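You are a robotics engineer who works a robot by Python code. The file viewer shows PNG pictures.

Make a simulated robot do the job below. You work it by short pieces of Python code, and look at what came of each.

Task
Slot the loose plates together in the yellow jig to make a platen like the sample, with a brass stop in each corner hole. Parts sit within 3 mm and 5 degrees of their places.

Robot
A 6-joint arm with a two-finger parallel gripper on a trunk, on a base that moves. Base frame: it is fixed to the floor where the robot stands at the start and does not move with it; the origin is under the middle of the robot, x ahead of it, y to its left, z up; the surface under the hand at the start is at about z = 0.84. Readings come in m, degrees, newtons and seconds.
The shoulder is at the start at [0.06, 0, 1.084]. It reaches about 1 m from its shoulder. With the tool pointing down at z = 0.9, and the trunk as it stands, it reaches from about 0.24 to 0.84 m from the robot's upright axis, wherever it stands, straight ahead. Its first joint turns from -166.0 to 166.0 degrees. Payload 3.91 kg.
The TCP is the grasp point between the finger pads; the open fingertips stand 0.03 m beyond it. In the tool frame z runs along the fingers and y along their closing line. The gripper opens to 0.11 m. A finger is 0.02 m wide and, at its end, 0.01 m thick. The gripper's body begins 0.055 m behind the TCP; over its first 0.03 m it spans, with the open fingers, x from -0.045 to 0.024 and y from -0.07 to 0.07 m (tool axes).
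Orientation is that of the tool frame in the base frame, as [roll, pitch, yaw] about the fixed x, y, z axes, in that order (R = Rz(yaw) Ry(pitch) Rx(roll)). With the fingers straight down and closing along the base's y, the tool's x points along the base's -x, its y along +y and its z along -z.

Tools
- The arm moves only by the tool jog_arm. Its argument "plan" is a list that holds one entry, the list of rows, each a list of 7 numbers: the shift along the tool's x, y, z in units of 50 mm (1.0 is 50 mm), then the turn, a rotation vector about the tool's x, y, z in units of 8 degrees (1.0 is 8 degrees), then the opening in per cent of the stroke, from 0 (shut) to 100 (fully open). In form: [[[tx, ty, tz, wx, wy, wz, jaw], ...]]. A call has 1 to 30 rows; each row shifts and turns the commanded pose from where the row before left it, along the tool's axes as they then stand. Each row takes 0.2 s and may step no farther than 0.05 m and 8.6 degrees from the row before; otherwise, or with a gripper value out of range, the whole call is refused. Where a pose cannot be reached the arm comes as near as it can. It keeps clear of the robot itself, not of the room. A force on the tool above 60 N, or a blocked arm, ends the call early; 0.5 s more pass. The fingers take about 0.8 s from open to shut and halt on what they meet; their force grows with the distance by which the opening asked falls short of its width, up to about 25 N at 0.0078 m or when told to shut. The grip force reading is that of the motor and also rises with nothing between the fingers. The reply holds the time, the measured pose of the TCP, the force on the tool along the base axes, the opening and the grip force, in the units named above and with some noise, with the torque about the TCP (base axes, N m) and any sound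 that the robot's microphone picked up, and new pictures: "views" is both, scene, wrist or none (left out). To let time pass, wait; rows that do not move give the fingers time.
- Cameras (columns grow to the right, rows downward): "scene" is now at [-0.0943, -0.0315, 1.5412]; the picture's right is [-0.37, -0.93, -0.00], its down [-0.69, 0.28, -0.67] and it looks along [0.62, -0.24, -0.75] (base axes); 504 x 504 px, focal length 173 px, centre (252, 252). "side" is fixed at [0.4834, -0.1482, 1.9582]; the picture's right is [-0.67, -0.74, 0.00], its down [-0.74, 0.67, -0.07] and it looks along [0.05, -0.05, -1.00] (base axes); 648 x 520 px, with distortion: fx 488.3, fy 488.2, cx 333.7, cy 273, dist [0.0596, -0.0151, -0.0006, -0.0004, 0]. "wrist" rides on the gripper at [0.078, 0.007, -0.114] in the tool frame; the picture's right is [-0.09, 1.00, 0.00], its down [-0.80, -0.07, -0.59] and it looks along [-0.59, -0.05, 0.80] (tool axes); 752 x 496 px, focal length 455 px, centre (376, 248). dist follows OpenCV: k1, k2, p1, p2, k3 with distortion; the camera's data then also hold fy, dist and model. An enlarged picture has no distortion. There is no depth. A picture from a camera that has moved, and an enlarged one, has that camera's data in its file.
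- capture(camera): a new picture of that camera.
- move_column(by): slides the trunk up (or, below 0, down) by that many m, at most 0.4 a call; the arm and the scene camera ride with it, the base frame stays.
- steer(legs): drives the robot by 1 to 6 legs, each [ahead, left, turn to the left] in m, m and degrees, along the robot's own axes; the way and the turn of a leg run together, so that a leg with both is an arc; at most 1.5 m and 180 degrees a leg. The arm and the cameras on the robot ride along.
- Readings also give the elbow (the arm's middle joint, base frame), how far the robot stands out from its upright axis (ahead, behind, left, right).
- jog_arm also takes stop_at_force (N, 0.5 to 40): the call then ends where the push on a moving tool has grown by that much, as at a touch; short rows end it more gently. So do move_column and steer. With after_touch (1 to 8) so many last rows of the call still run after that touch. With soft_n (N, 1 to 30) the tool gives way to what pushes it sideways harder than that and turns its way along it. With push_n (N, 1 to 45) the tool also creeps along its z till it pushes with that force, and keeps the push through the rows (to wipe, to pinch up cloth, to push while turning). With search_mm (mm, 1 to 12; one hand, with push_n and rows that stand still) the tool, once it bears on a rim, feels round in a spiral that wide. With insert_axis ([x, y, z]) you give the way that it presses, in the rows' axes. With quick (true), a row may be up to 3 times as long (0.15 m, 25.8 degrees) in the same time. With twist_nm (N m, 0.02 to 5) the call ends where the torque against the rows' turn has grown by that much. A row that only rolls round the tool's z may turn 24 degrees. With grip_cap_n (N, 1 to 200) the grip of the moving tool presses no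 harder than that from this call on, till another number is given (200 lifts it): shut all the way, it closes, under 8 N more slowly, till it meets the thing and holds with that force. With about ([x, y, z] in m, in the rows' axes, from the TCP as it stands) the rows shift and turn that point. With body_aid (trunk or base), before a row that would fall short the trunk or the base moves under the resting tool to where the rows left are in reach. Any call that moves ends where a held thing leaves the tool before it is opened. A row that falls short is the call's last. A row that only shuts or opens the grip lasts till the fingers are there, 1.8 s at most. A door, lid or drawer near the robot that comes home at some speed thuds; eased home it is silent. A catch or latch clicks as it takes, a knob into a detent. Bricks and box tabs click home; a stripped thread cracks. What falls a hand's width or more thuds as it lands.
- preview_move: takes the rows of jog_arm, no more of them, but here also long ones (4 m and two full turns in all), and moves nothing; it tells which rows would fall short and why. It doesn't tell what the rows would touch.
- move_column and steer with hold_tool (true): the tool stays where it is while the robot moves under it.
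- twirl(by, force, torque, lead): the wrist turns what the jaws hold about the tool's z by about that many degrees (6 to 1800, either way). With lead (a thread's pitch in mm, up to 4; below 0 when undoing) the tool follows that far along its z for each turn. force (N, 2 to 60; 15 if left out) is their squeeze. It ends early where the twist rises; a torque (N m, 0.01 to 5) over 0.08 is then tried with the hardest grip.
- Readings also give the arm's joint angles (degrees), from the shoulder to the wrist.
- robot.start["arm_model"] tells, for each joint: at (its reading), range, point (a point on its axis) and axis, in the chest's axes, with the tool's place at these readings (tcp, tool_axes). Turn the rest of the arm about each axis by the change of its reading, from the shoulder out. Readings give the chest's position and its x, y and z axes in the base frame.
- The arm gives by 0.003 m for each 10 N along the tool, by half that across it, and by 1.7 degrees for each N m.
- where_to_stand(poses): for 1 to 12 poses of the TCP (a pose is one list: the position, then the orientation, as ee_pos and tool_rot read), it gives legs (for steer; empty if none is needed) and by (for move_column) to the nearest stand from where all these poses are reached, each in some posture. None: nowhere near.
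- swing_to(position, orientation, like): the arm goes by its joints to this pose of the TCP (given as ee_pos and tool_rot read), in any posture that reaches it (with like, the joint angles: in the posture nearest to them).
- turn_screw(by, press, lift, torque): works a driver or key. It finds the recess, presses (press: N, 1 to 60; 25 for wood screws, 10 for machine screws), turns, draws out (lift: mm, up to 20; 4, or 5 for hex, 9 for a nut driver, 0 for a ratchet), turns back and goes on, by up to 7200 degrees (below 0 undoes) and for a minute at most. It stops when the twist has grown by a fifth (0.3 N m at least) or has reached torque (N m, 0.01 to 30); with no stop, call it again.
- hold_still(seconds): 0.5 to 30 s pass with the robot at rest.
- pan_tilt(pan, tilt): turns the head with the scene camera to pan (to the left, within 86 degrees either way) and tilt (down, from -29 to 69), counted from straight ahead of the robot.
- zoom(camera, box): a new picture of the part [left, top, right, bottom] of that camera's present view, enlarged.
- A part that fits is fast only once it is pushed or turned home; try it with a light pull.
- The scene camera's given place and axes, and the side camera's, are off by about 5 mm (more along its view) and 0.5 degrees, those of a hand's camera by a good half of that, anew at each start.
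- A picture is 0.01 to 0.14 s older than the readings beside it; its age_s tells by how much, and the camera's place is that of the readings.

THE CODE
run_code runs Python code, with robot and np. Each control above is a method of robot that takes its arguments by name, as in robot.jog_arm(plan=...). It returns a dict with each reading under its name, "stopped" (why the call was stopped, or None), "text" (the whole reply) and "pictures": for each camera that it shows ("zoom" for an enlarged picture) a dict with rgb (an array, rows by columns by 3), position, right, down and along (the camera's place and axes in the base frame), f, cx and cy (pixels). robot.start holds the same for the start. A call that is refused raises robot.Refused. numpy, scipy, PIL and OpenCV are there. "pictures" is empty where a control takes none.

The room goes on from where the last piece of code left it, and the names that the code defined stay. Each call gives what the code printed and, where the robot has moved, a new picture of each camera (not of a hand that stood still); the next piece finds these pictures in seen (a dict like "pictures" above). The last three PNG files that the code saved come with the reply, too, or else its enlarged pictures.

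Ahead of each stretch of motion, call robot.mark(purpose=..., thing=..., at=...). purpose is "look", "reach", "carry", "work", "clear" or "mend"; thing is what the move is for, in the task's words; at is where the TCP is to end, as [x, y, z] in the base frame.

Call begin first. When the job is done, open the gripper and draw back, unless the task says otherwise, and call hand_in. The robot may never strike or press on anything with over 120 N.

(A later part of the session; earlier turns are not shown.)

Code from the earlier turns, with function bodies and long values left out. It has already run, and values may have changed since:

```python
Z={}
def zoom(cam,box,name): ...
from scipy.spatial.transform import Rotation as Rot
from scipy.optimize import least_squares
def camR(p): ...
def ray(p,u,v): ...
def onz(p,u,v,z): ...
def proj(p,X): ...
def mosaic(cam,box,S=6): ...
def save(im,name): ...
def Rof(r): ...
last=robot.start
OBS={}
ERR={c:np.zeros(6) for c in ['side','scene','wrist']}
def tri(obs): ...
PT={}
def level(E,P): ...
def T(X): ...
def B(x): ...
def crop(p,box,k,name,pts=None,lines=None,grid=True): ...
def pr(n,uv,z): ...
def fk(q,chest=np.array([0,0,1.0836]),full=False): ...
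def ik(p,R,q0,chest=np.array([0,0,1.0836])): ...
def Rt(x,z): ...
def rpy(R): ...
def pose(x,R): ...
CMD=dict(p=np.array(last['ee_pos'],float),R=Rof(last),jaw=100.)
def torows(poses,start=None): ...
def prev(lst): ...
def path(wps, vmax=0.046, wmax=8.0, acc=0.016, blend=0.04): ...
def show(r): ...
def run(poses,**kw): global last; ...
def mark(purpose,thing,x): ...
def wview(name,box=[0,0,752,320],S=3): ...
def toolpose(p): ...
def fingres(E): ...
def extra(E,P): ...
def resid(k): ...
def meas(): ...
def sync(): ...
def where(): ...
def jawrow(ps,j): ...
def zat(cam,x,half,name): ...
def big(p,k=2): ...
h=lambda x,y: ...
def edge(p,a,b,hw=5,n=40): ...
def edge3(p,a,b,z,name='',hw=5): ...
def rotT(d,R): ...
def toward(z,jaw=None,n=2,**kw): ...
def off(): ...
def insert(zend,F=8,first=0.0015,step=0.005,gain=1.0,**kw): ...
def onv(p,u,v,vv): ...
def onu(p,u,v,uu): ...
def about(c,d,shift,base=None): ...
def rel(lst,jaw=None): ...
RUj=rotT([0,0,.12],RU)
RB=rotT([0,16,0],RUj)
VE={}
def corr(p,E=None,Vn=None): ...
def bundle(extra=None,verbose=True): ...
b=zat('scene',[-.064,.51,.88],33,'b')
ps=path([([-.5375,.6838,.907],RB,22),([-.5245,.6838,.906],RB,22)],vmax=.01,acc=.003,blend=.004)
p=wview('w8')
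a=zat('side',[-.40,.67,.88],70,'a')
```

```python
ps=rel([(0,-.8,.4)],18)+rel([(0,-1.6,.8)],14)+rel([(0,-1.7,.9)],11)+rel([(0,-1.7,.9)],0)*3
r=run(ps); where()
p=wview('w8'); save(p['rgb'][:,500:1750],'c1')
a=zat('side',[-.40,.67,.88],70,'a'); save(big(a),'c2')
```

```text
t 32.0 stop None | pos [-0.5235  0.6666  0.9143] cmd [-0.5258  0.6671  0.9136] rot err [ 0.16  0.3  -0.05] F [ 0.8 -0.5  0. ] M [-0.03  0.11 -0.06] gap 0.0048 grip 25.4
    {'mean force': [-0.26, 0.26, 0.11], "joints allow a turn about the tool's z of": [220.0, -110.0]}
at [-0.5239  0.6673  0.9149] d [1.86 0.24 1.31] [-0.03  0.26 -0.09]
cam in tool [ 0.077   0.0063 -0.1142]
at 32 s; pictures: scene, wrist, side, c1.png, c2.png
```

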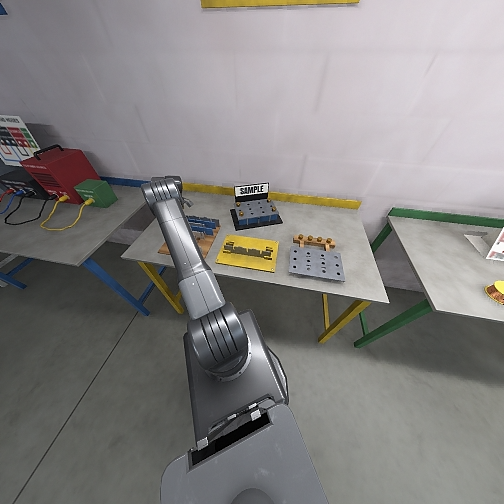

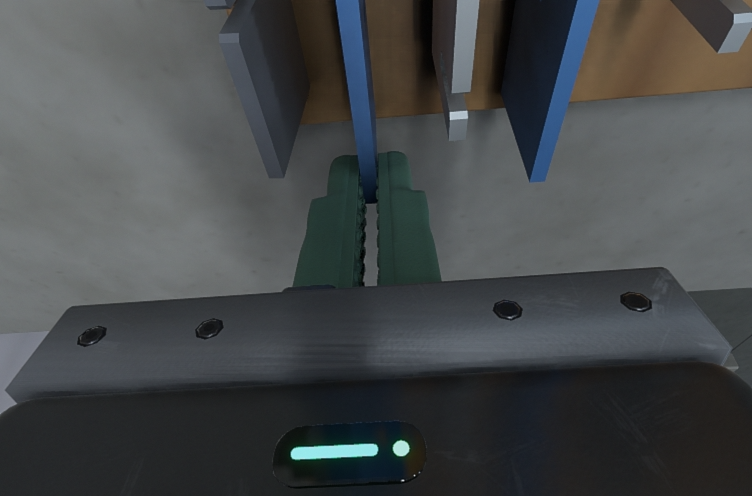

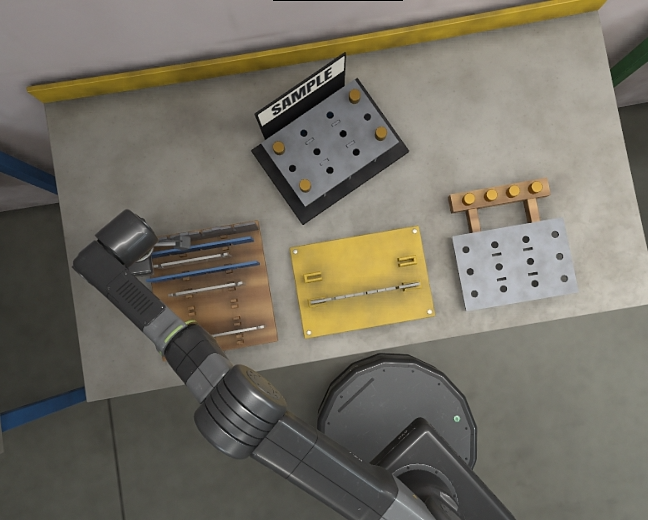

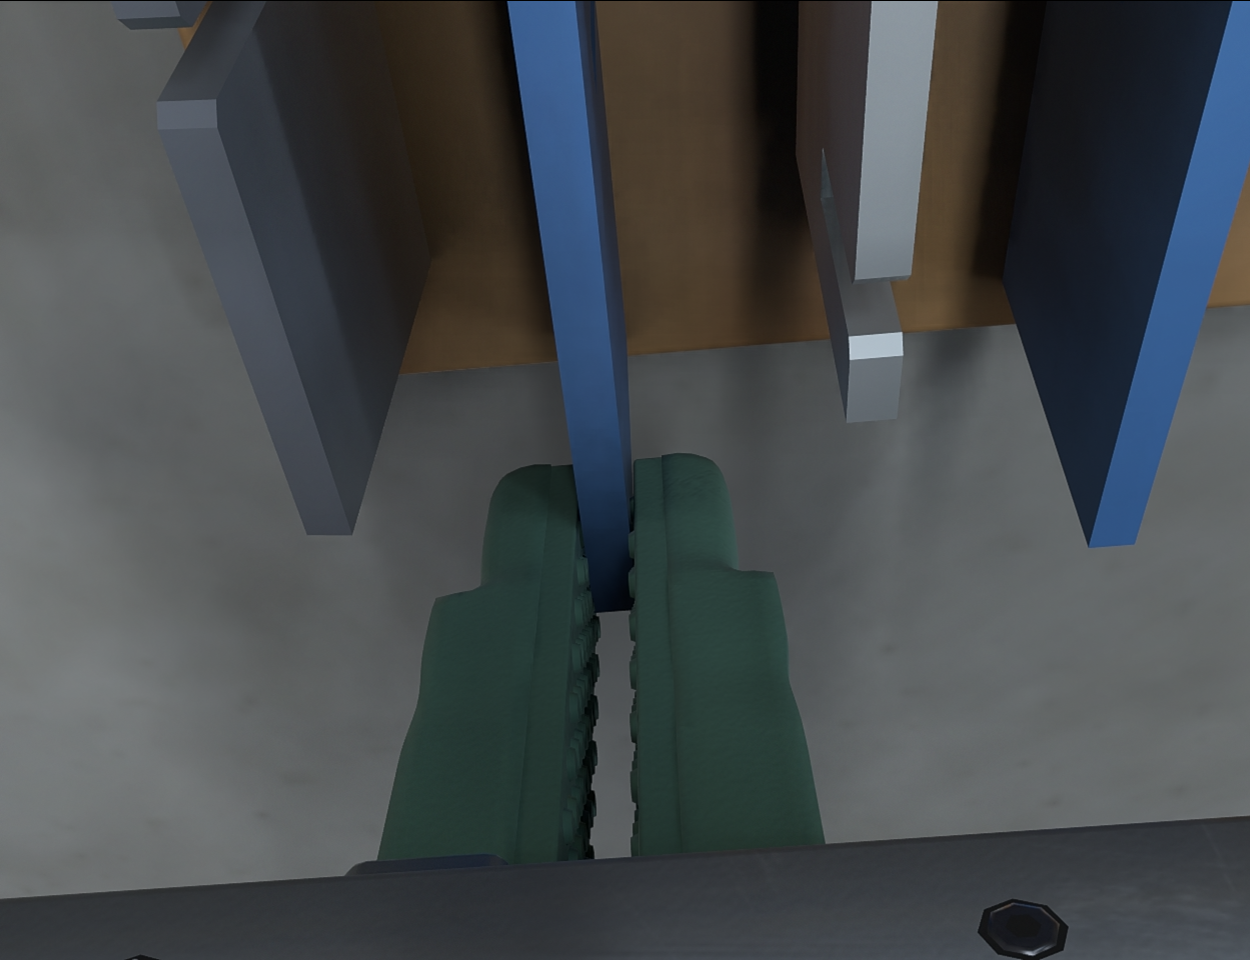

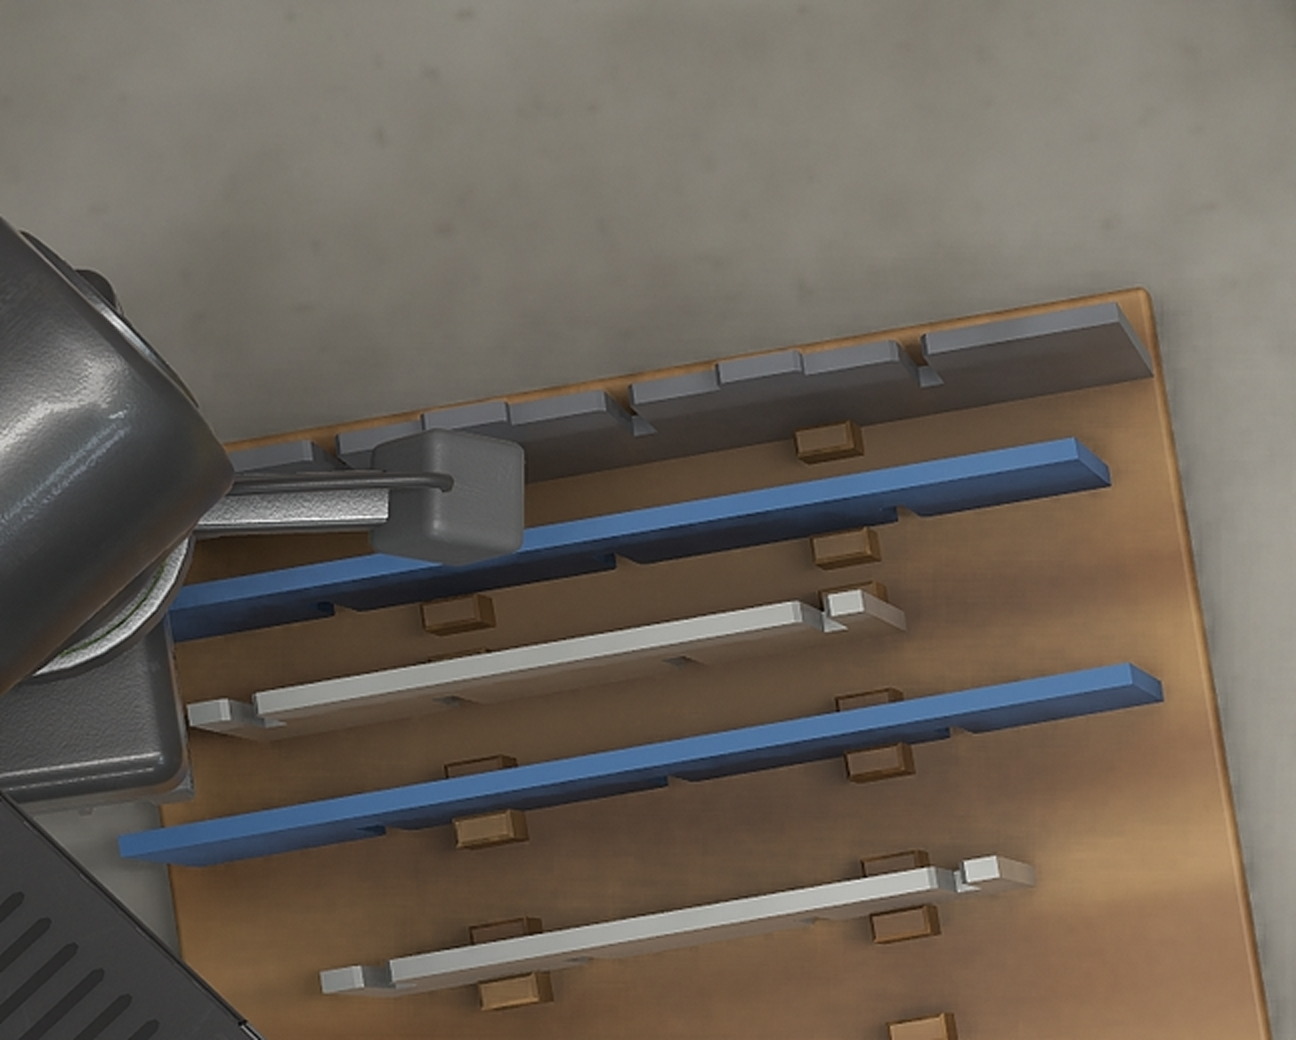

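```python
A=corr(Z['a'])
print('G2 right top',T(onz(A,*h(1115,313),.899)),'B2 right top',T(onz(A,*h(1075,447),.8993)))
g2u=T(onz(A,*h(1115,313),.899))[0]-.12
CMD['p']=CMD['p']+B(np.array([2.0,-.8,.5])/1000)
t=T(CMD['p'])
mark('clear','blue plate',t+[0,0,.035])
run(rel([(0,0,0)],15))
x=[g2u,.6955,.945]
mark('reach','grey plate',[g2u,.6915,.909])
run(path([(t+[0,0,.038],None,15),([g2u,.6955,.955],RUj,15),(x,RUj,15)],blend=.012,acc=.008,vmax=.035)); where()
W=corr(wview('w9')); save(W['rgb'][:,500:1750],'c1')
```

```text
G2 right top [-0.2769  0.6962  0.899 ] B2 right top [-0.2912  0.6662  0.8993]
t 33.5 stop None | pos [-0.5239  0.6663  0.9141] cmd [-0.5238  0.6663  0.9141] rot err [ 0.06  0.3  -0.02] F [ 0.3 -1.1 -0.5] M [ 0.    0.01 -0.02] gap 0.0167 grip 0.0
    {'mean force': [-0.19, -0.15, -0.5], "joints allow a turn about the tool's z of": [220.0, -110.0]}
t 35.9 stop None | pos [-0.3957  0.6939  0.946 ] cmd [-0.3969  0.6955  0.945 ] rot err [0.1 0.2 0.1] F [-0.2 -1.1 -0.4] M [ 0.05 -0.    0.  ] gap 0.0167 grip 0.0
    {"joints allow a turn about the tool's z of": [220.0, -110.0]}
at [-0.3955  0.6948  0.9472] d [ 1.47 -0.69  2.19] [-0.04  0.14 -0.  ]
cam in tool [ 0.0778  0.0062 -0.115 ]
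at 36 s; pictures: scene, wrist, side, c1.png
```

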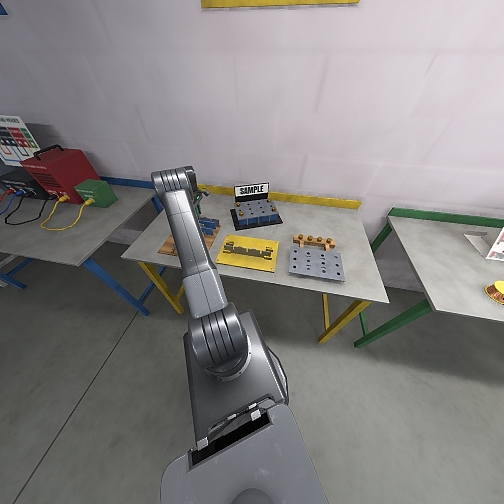

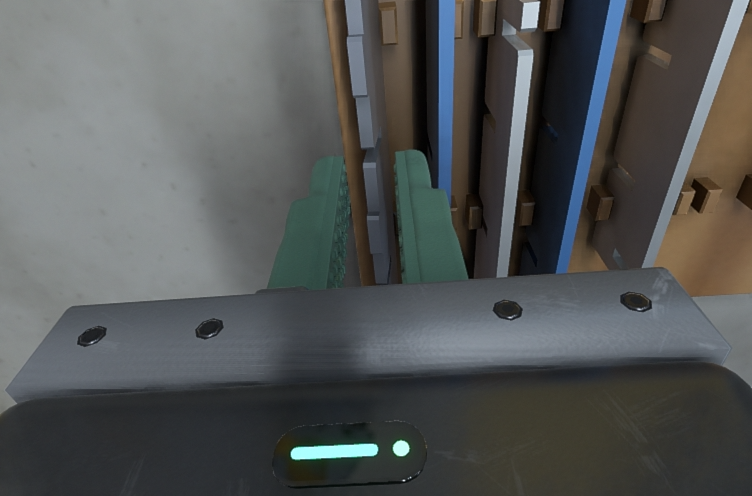

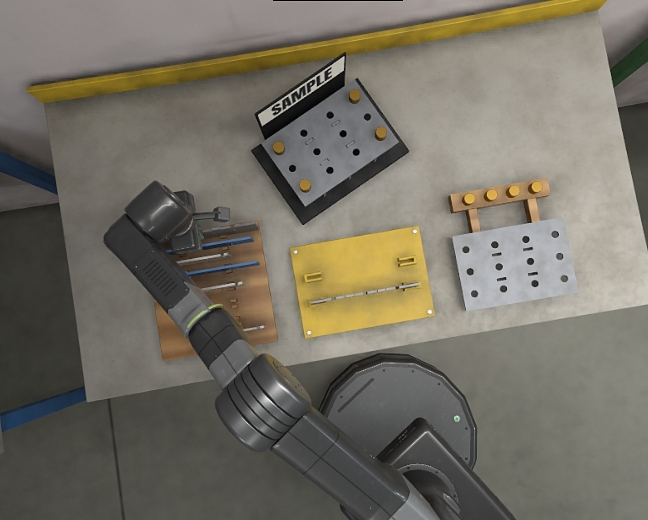

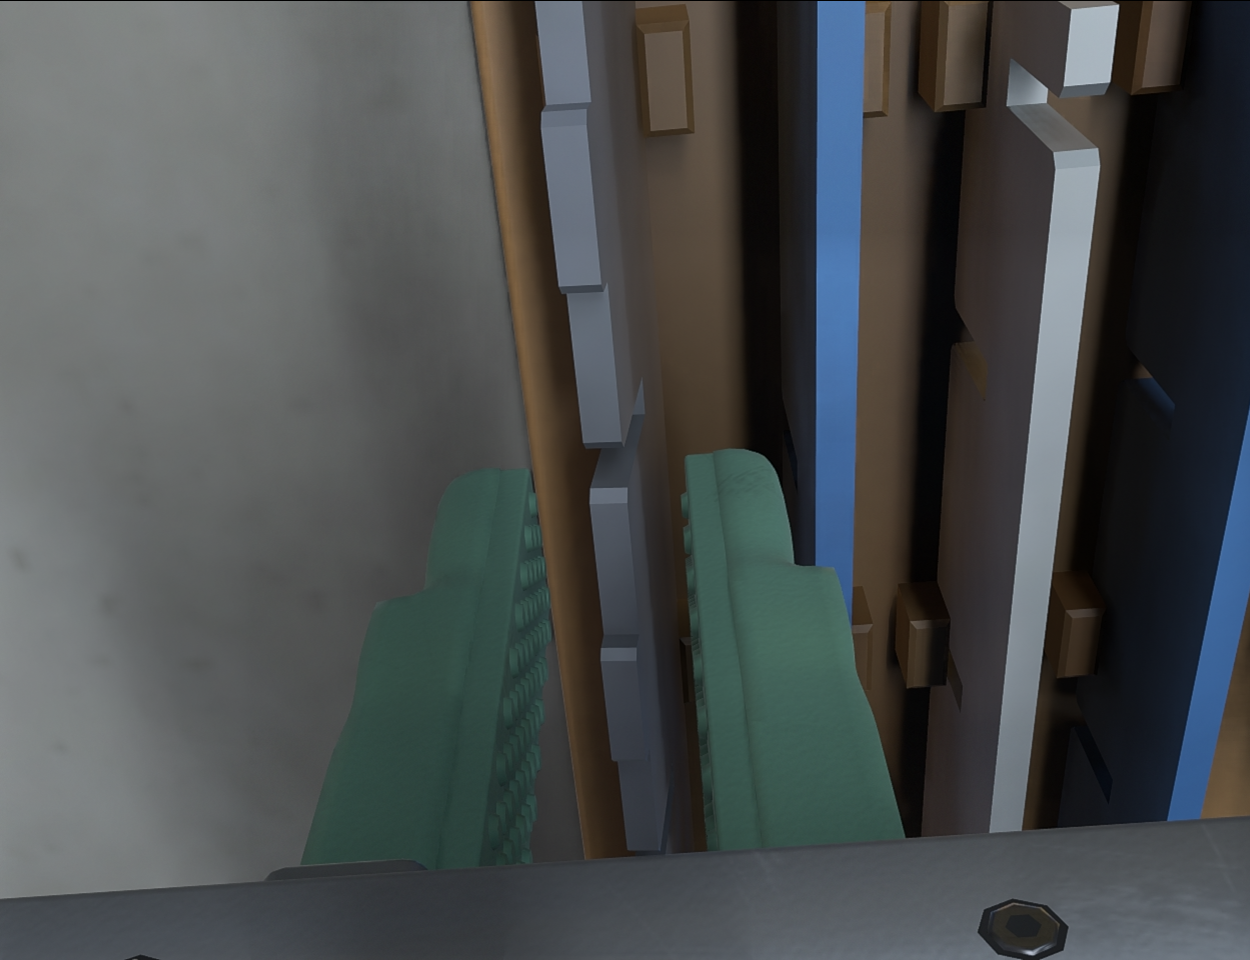

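```python
CMD['p']=CMD['p']+B(np.array([1.2,-.9,1.5])/1000)
ps=path([([g2u,.6945,.910],RUj,15)],acc=.006)
ps+=[(B(np.array([g2u,.6925,.910])),RUj,8),(B(np.array([g2u,.6917,.910])),RUj,0),(B(np.array([g2u,.6917,.910])),RUj,0)]
r=run(ps); tg,Rg=where()
W=corr(wview('w10')); save(W['rgb'][:,500:1750],'c1')
assert not r['stopped'] and 0.001<r['finger_gap']<0.007 and r['grip_force']>20
RG=rotT([0,-2.3,0],RUj)
mark('carry','grey plate',[-0.0644,0.5598,0.910])
run(path([([g2u,.692,0.982],RUj,0),([-0.0635,0.5598,0.975],RG,0),([-0.0635,0.5598,0.941],RG,0)],acc=0.012,blend=0.02)); where()
W=corr(wview('w11')); save(W['rgb'][:,400:2000],'c2')
b=zat('scene',[.02,.56,.89],21,'b'); save(big(b),'c3')
```

```text
t 37.9 stop None | pos [-0.3983  0.6926  0.9092] cmd [-0.3969  0.6917  0.91  ] rot err [-0. -0. -0.] F [-0.8 -0.4  0.2] M [ 0.03  0.09 -0.01] gap 0.005 grip 25.0
    {"joints allow a turn about the tool's z of": [220.0, -110.0]}
at [-0.3995  0.6905  0.9089] d [-2.6  -1.19 -1.09] [-0.13  0.16 -0.11]
cam in tool [ 0.0767  0.0092 -0.1132]
t 41.7 stop None | pos [-0.0636  0.5622  0.9396] cmd [-0.0635  0.5598  0.941 ] rot err [0.3  0.3  0.21] F [-0.2  0.5 -5.7] M [-0.01  0.03  0.02] gap 0.005 grip 25.2
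    {"joints allow a turn about the tool's z of": [250.0, -90.0]}
at [-0.0642  0.5611  0.9391] d [-0.72  1.27 -1.9 ] [0.2  0.47 0.23]
cam in tool [ 0.0774  0.0081 -0.113 ]
at 42 s; pictures: scene, wrist, side, c1.png, c2.png, c3.png
```

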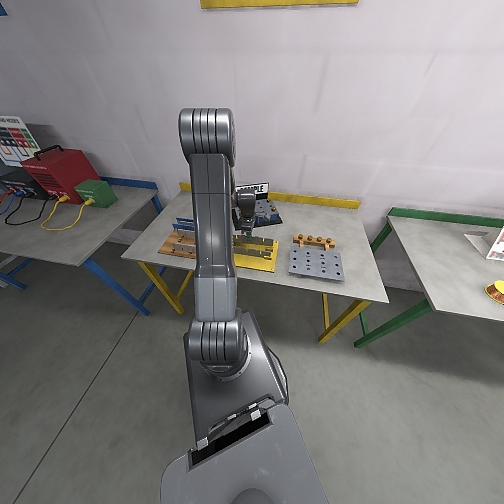

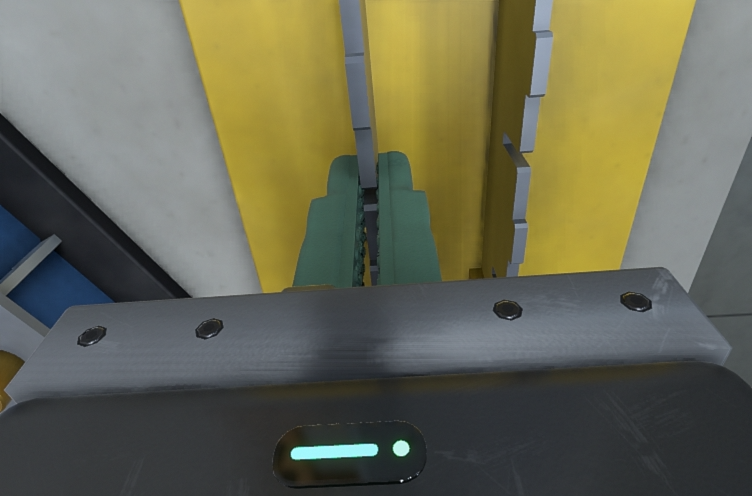

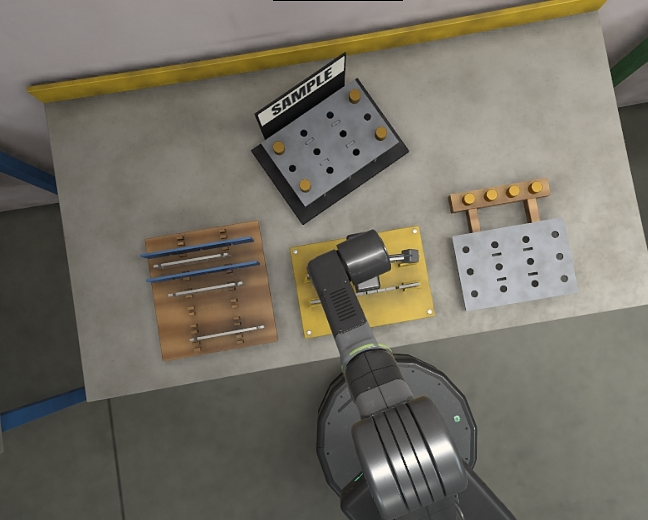

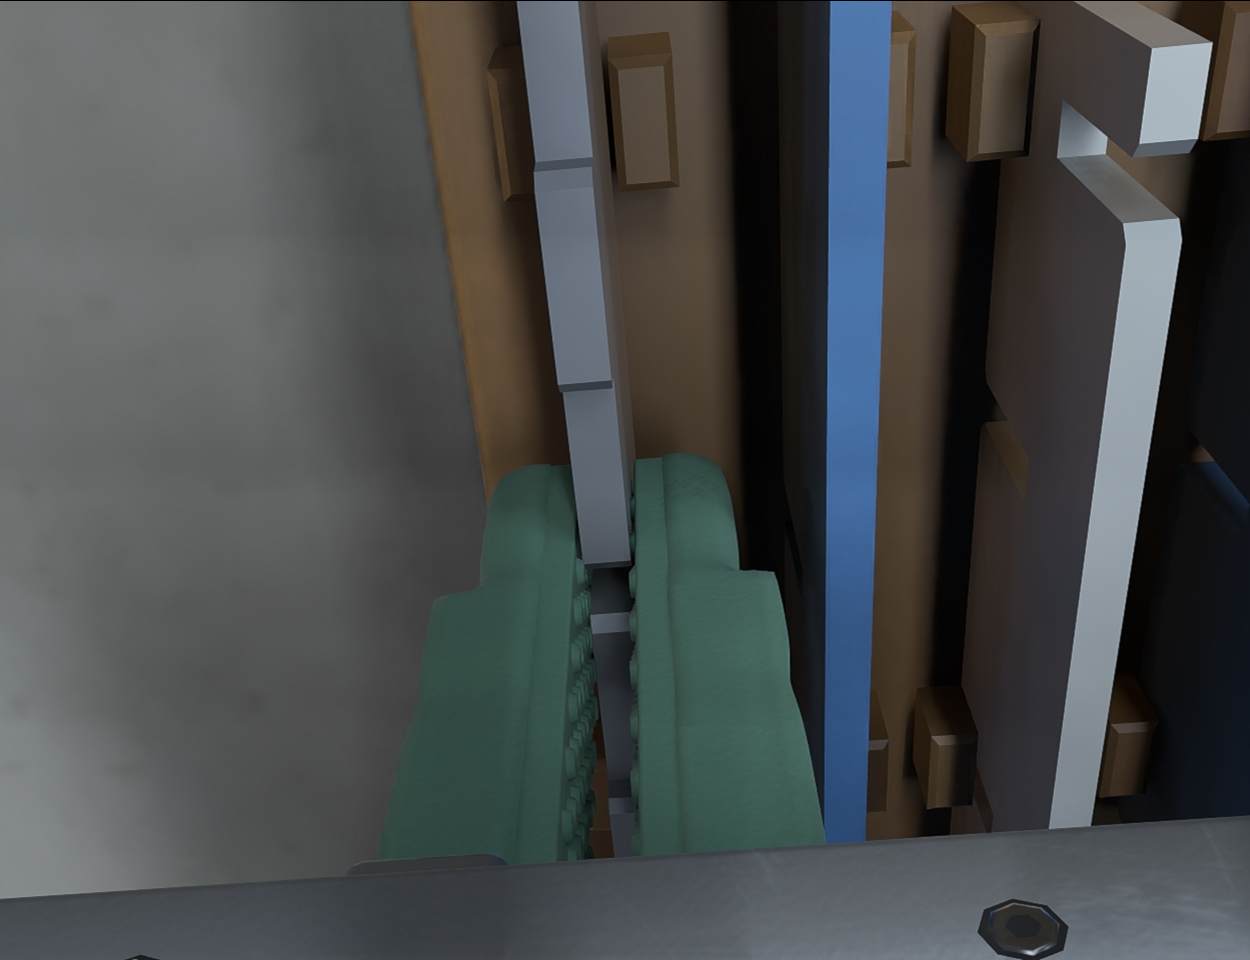

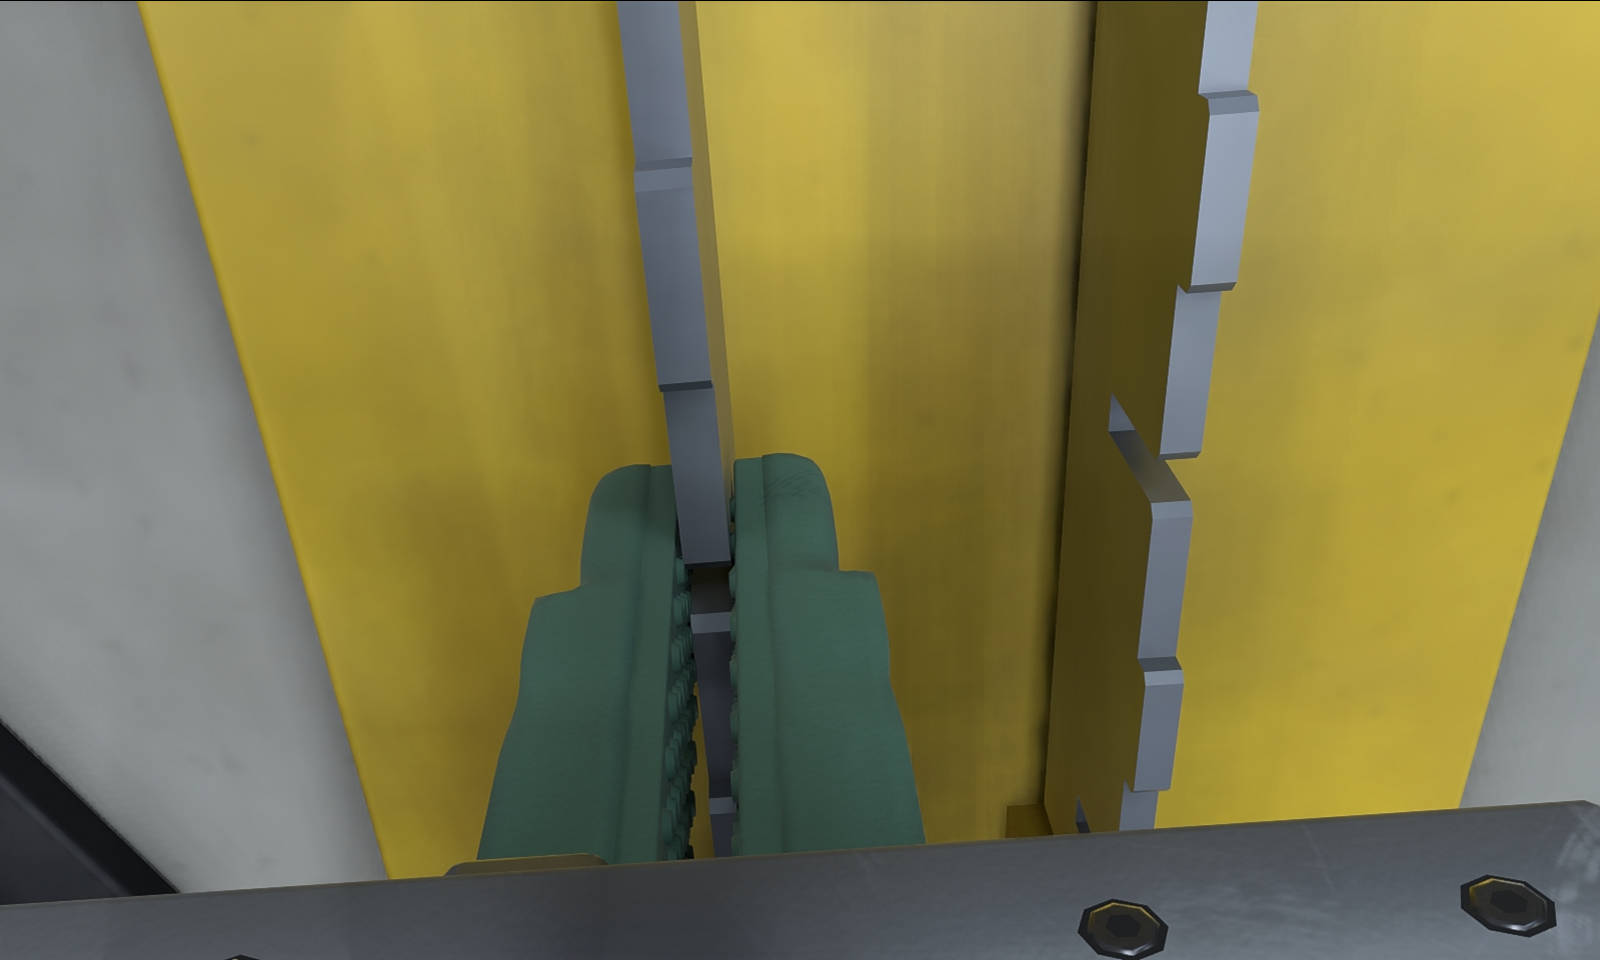

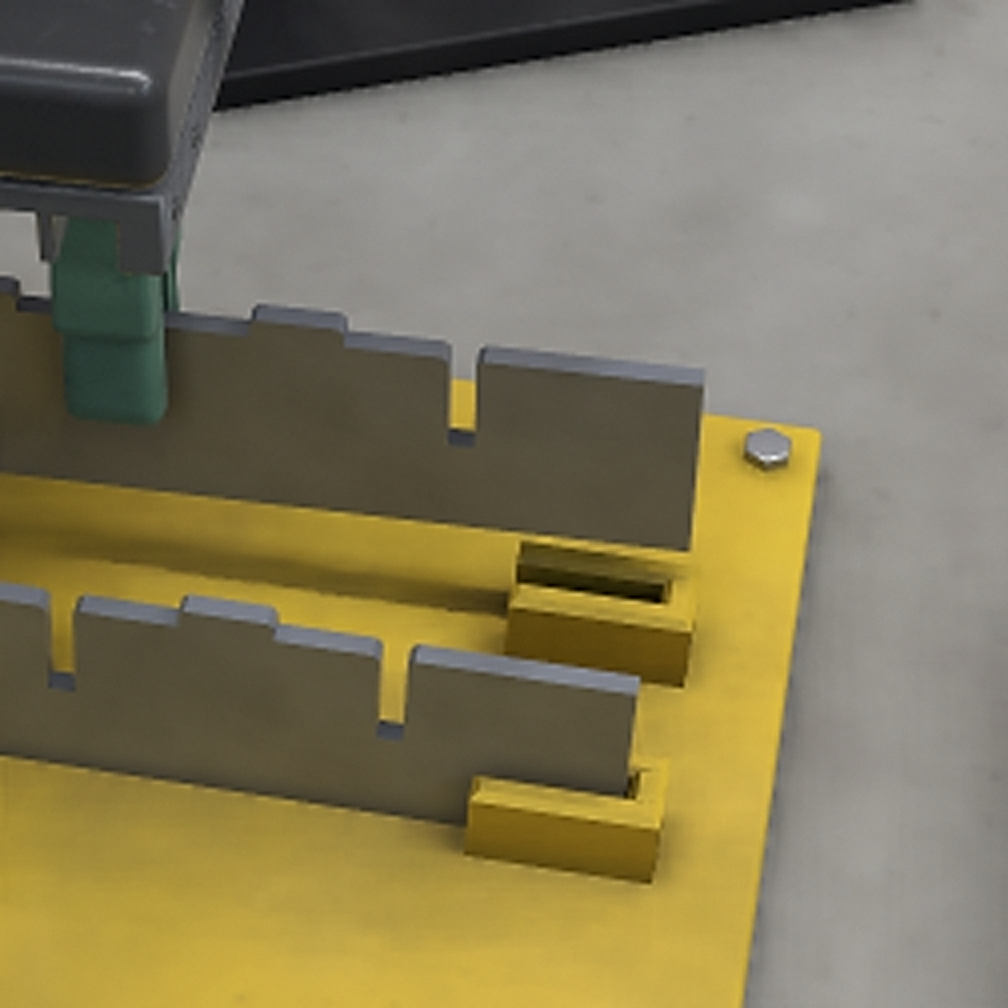

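```python
S=corr(Z['b'])
zt=0.8995+0.9391-0.9089
edge3(W,(1606,5),(1521,825),.8995,'G1 top back',8);edge3(W,(1656,5),(1556,825),.8995,'G1 top front',8);edge3(W,(1497,5),(1445,800),.8495,'G1 foot back')
edge3(W,(540,5),(788,870),.849,'jig back');edge3(W,(1998,320),(1860,800),.849,'jig front')
a_,b_,e=edge(W,(1095,3),(1134,450),3); print('G2 bottom front',T(onz(W,*a_,zt-.05+.0018)),T(onz(W,*b_,zt-.05)))
print('G2 slot',T(onz(W,1111,632,zt)),T(onz(W,1106,563,zt)),'G1 slot',T(onz(W,1572,518,.8995)),T(onz(W,1581,453,.8995)))
a_,b_,e=edge(S,h(5,475),h(680,550),3); A_,B_=onv(S,*a_,.5585),onv(S,*b_,.5593); print(A_,B_,np.degrees(np.arctan2(B_[2]-A_[2],B_[0]-A_[0])),e)
print('corner',onv(S,*h(689,551),.5593),'G1 corner',onv(S,*h(637,692),.5015))
J=corr(Z['m_jig']);pk=np.array([T(onz(J,*uv,.868)) for uv in [(162,370),(164.5,385),(187.5,519),(190,534),(797,260.7),(799.7,275.5),(824,408.3),(826.7,423.3)]]);print('front pocket centre',pk[[2,3,6,7]].mean(0),'back',pk[[0,1,4,5]].mean(0))
```

```text
G1 top back [-0.0113  0.5057] [-0.1197  0.5056] yaw 0.05 fit 0.18
G1 top front [-0.0117  0.5005] [-0.1201  0.5004] yaw 0.02 fit 0.21
G1 foot back [-0.0169  0.5058] [-0.153   0.5057] yaw 0.03 fit 0.05
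jig back [-0.0069  0.6365] [-0.1615  0.6367] yaw -0.06 fit 0.05
jig front [-0.0663  0.4256] [-0.1594  0.4255] yaw 0.07 fit 0.03
G2 bottom front [-0.009   0.5592  0.8815] [-0.0646  0.5589  0.8797]
G2 slot [-0.0647  0.5615  0.9297] [-0.0563  0.5613  0.9297] G1 slot [-0.0698  0.5031  0.8995] [-0.061   0.5029  0.8995]
[-0.0905  0.5585  0.8786] [0.0583 0.5593 0.8839] 2.0462489909427224 0.1828955451231109
corner [0.0602 0.5593 0.8844] G1 corner [0.0548 0.5015 0.902 ]
front pocket centre [-0.0646  0.5039  0.868 ] back [-0.0647  0.5601  0.868 ]
at 42 s; pictures: none, as the robot has not moved
```

```python
def relR(lst,d,jaw=None):
    R=rotT(d,CMD['R']); return [(p,R,j) for p,_,j in rel(lst,jaw)]
run(relR([(-.8,-1.3,-1),(-1.5,-2.1,-2)],[-.2,-.2,-.27])); t,R=where()
W=corr(wview('w12'))
def edge3m(p,A_,B_,name='',hw=8):
    q=proj(p,B(np.array([A_,B_],float))); a,b,e=edge(p,q[0],q[1],hw); a,b,e=edge(p,a,b,3)
    A2,B2=T(onz(p,*a,A_[2])),T(onz(p,*b,B_[2])); d=B2-A2; an=(np.degrees(np.arctan2(d[1],d[0]))+45)%90-45
    if name: print(name,A2[:2],B2[:2],'yaw %.2f'%an,'fit %.2f'%e)
    return A2,B2
edge3m(W,[-.02,.5058,.8495],[-.15,.5057,.8495],'G1 foot back');edge3m(W,[-.015,.6365,.849],[-.155,.6366,.849],'jig back');edge3m(W,[-.03,.4256,.849],[-.155,.4255,.849],'jig front')
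zb=t[2]-.0600
a_,b_,e=edge(W,(1095,3),(1134,450),3); print('G2 bottom front',T(onz(W,*a_,zb+.002)),T(onz(W,*b_,zb)))
```

```text
t 42.4 stop None | pos [-0.067   0.5587  0.9365] cmd [-0.065   0.5577  0.939 ] rot err [0.01 0.1  0.06] F [-1.   0.1 -5.1] M [-0.03  0.04  0.02] gap 0.005 grip 24.7
    {"joints allow a turn about the tool's z of": [240.0, -90.0]}
at [-0.0663  0.5573  0.9367] d [-1.27 -0.4  -2.3 ] [-0.09  0.09  0.  ]
cam in tool [ 0.0785  0.0085 -0.1139]
G1 foot back [-0.0201  0.5053] [-0.1501  0.5053] yaw 0.01 fit 0.06
jig back [-0.0149  0.6359] [-0.1549  0.6361] yaw -0.06 fit 0.04
jig front [-0.0301  0.4252] [-0.1551  0.4251] yaw 0.04 fit 0.02
G2 bottom front [-0.0106  0.5545  0.8787] [-0.0663  0.5546  0.8767]
at 42 s; pictures: scene, wrist, side, 384_zoom.png, 385_zoom.png, 386_zoom.png
```

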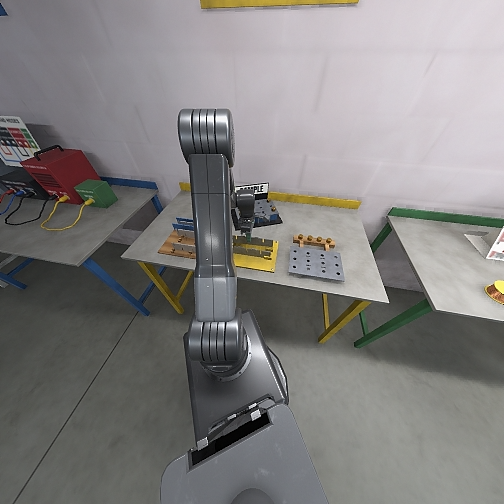

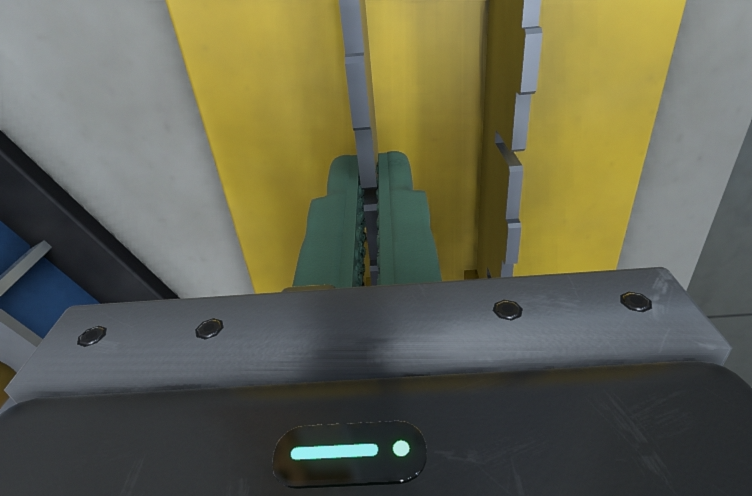

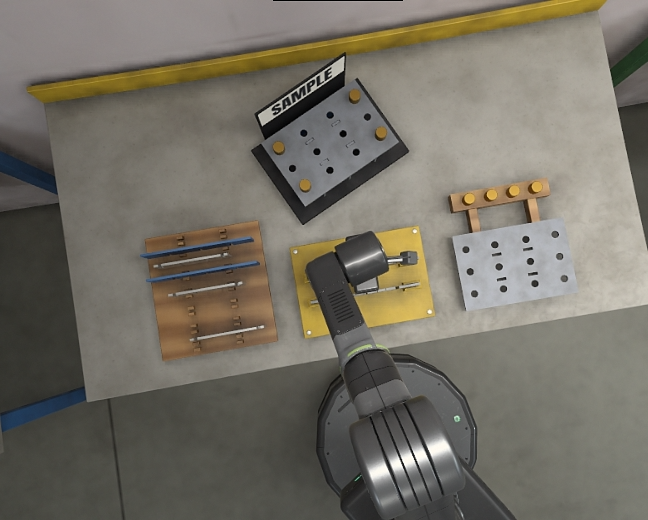

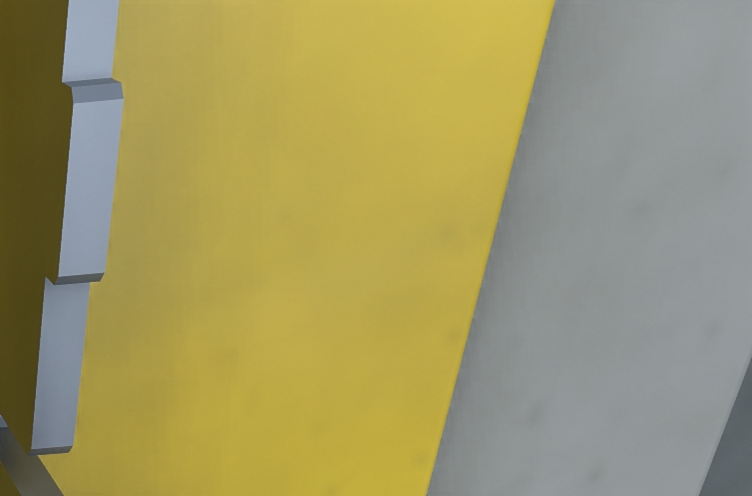

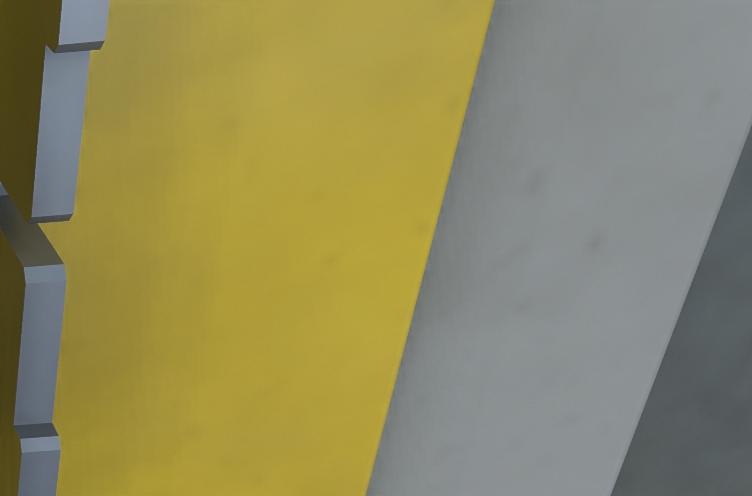

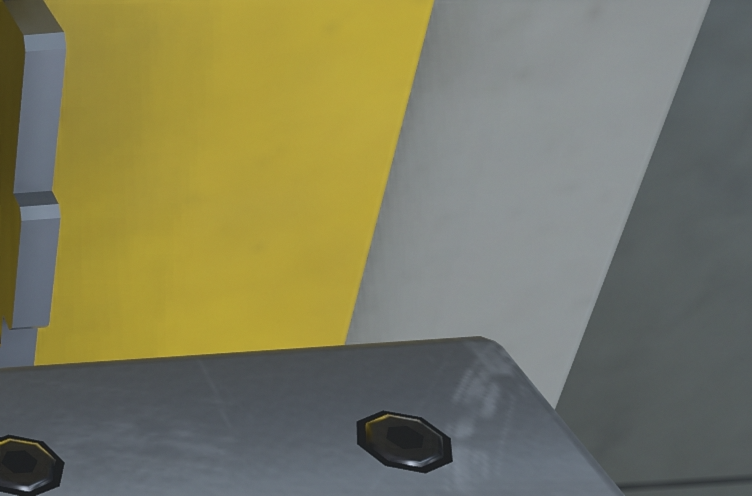

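```python
def still(s=1.0):
    global last
    last=robot.hold_still(seconds=s); show(last); return where()
def vcheck():
    W=corr(wview('wt')); t=T(toolpose(Z['wt'])[0])
    a=edge3m(W,[-.015,.6365,.849],[-.145,.6366,.849]);b=edge3m(W,[-.05,.4256,.849],[-.145,.4255,.849])
    mid=(np.mean(a,0)[1]+np.mean(b,0)[1])/2
    a_,b_,e=edge(W,(1095,3),(1134,450),3); A_,B_=T(onz(W,*a_,t[2]-.058)),T(onz(W,*b_,t[2]-.06))
    print('jig mid',mid,'plate rel',(B_[1]+.0025-mid)*1000,'yaw',np.degrees((A_[1]-B_[1])/(A_[0]-B_[0]))); return W
still(1.0); W=vcheck(); save(W['rgb'][::2,::2],'c1')
```

```text
t 43.4 stop None | pos [-0.0672  0.559   0.9367] cmd [-0.065   0.5577  0.939 ] rot err [0.01 0.1  0.06] F [-0.6  0.2 -4.8] M [-0.04  0.05  0.  ] gap 0.005 grip 24.8
    {'mean force': [0.06, -0.12, -4.33]}
at [-0.0664  0.5575  0.9368] d [-1.39 -0.19 -2.18] [-0.07  0.1  -0.  ]
cam in tool [ 0.0785  0.0086 -0.1138]
jig mid 0.5305287387946851 plate rel 26.816459828309156 yaw -0.11117833869428358
at 43 s; pictures: scene, wrist, side, c1.png
```

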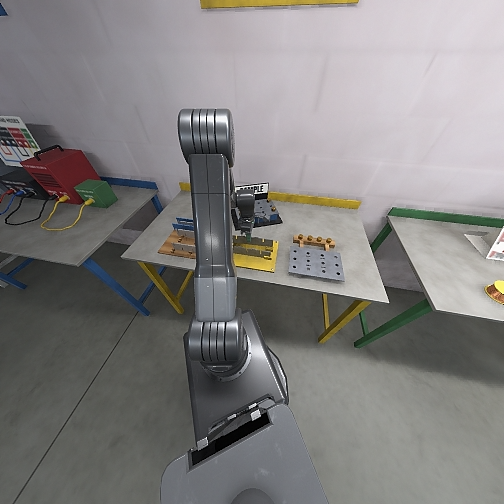

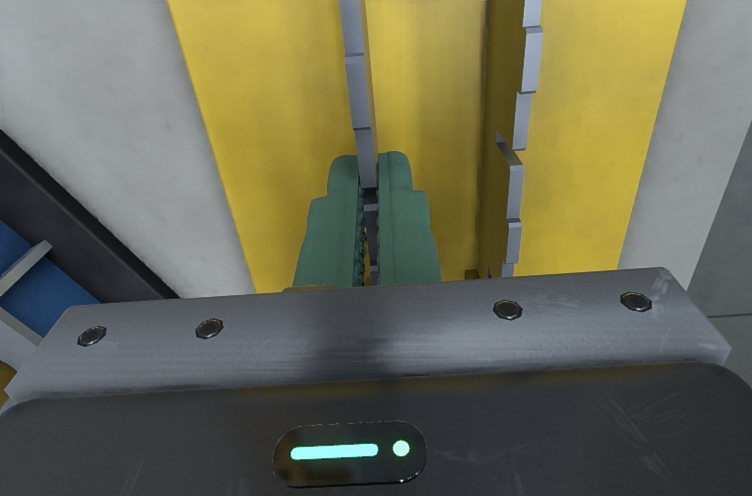

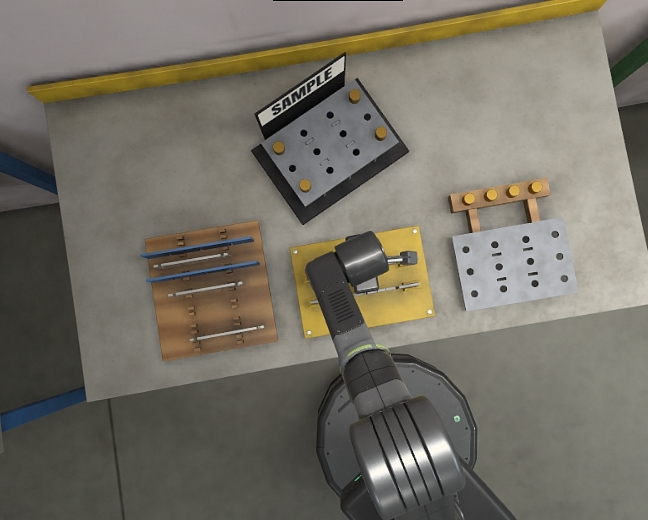

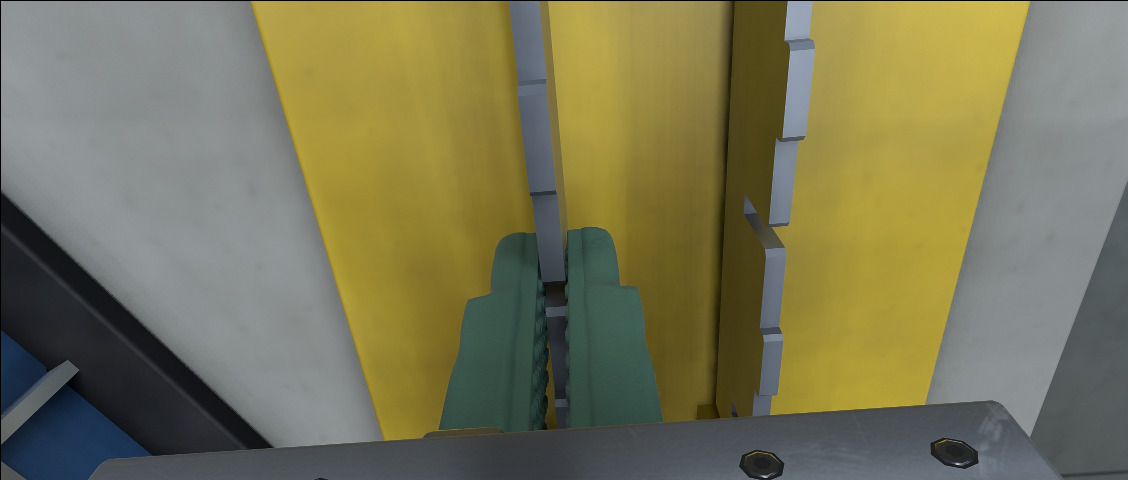

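```python
r=run(relR([(0,.8,-1.5),(0,.8,-4.5),(-.5,.8,-7.5),(-2.5,.8,-8),(-4.3,.8,-8),(-4.3,.8,-8)],[0,0,.08]),stop_at_force=8); where()
W=vcheck(); save(W['rgb'][:,400:2000],'c1')
b=zat('scene',[.02,.56,.89],21,'b'); save(big(b),'c3')
```

```text
t 44.8 stop None | pos [-0.0692  0.559   0.9305] cmd [-0.0693  0.5585  0.931 ] rot err [0.   0.1  0.08] F [ 0.5 -1.1 -4.7] M [-0.06  0.02  0.04] gap 0.005 grip 25.1
    {"joints allow a turn about the tool's z of": [240.0, -90.0]}
at [-0.0697  0.5588  0.9288] d [-0.39  0.3  -2.22] [-0.15  0.   -0.  ]
cam in tool [ 0.077   0.0072 -0.1122]
jig mid 0.5299566569796866 plate rel 28.573301476348956 yaw 0.047165942981132074
at 45 s; pictures: scene, wrist, side, c1.png, c3.png
```

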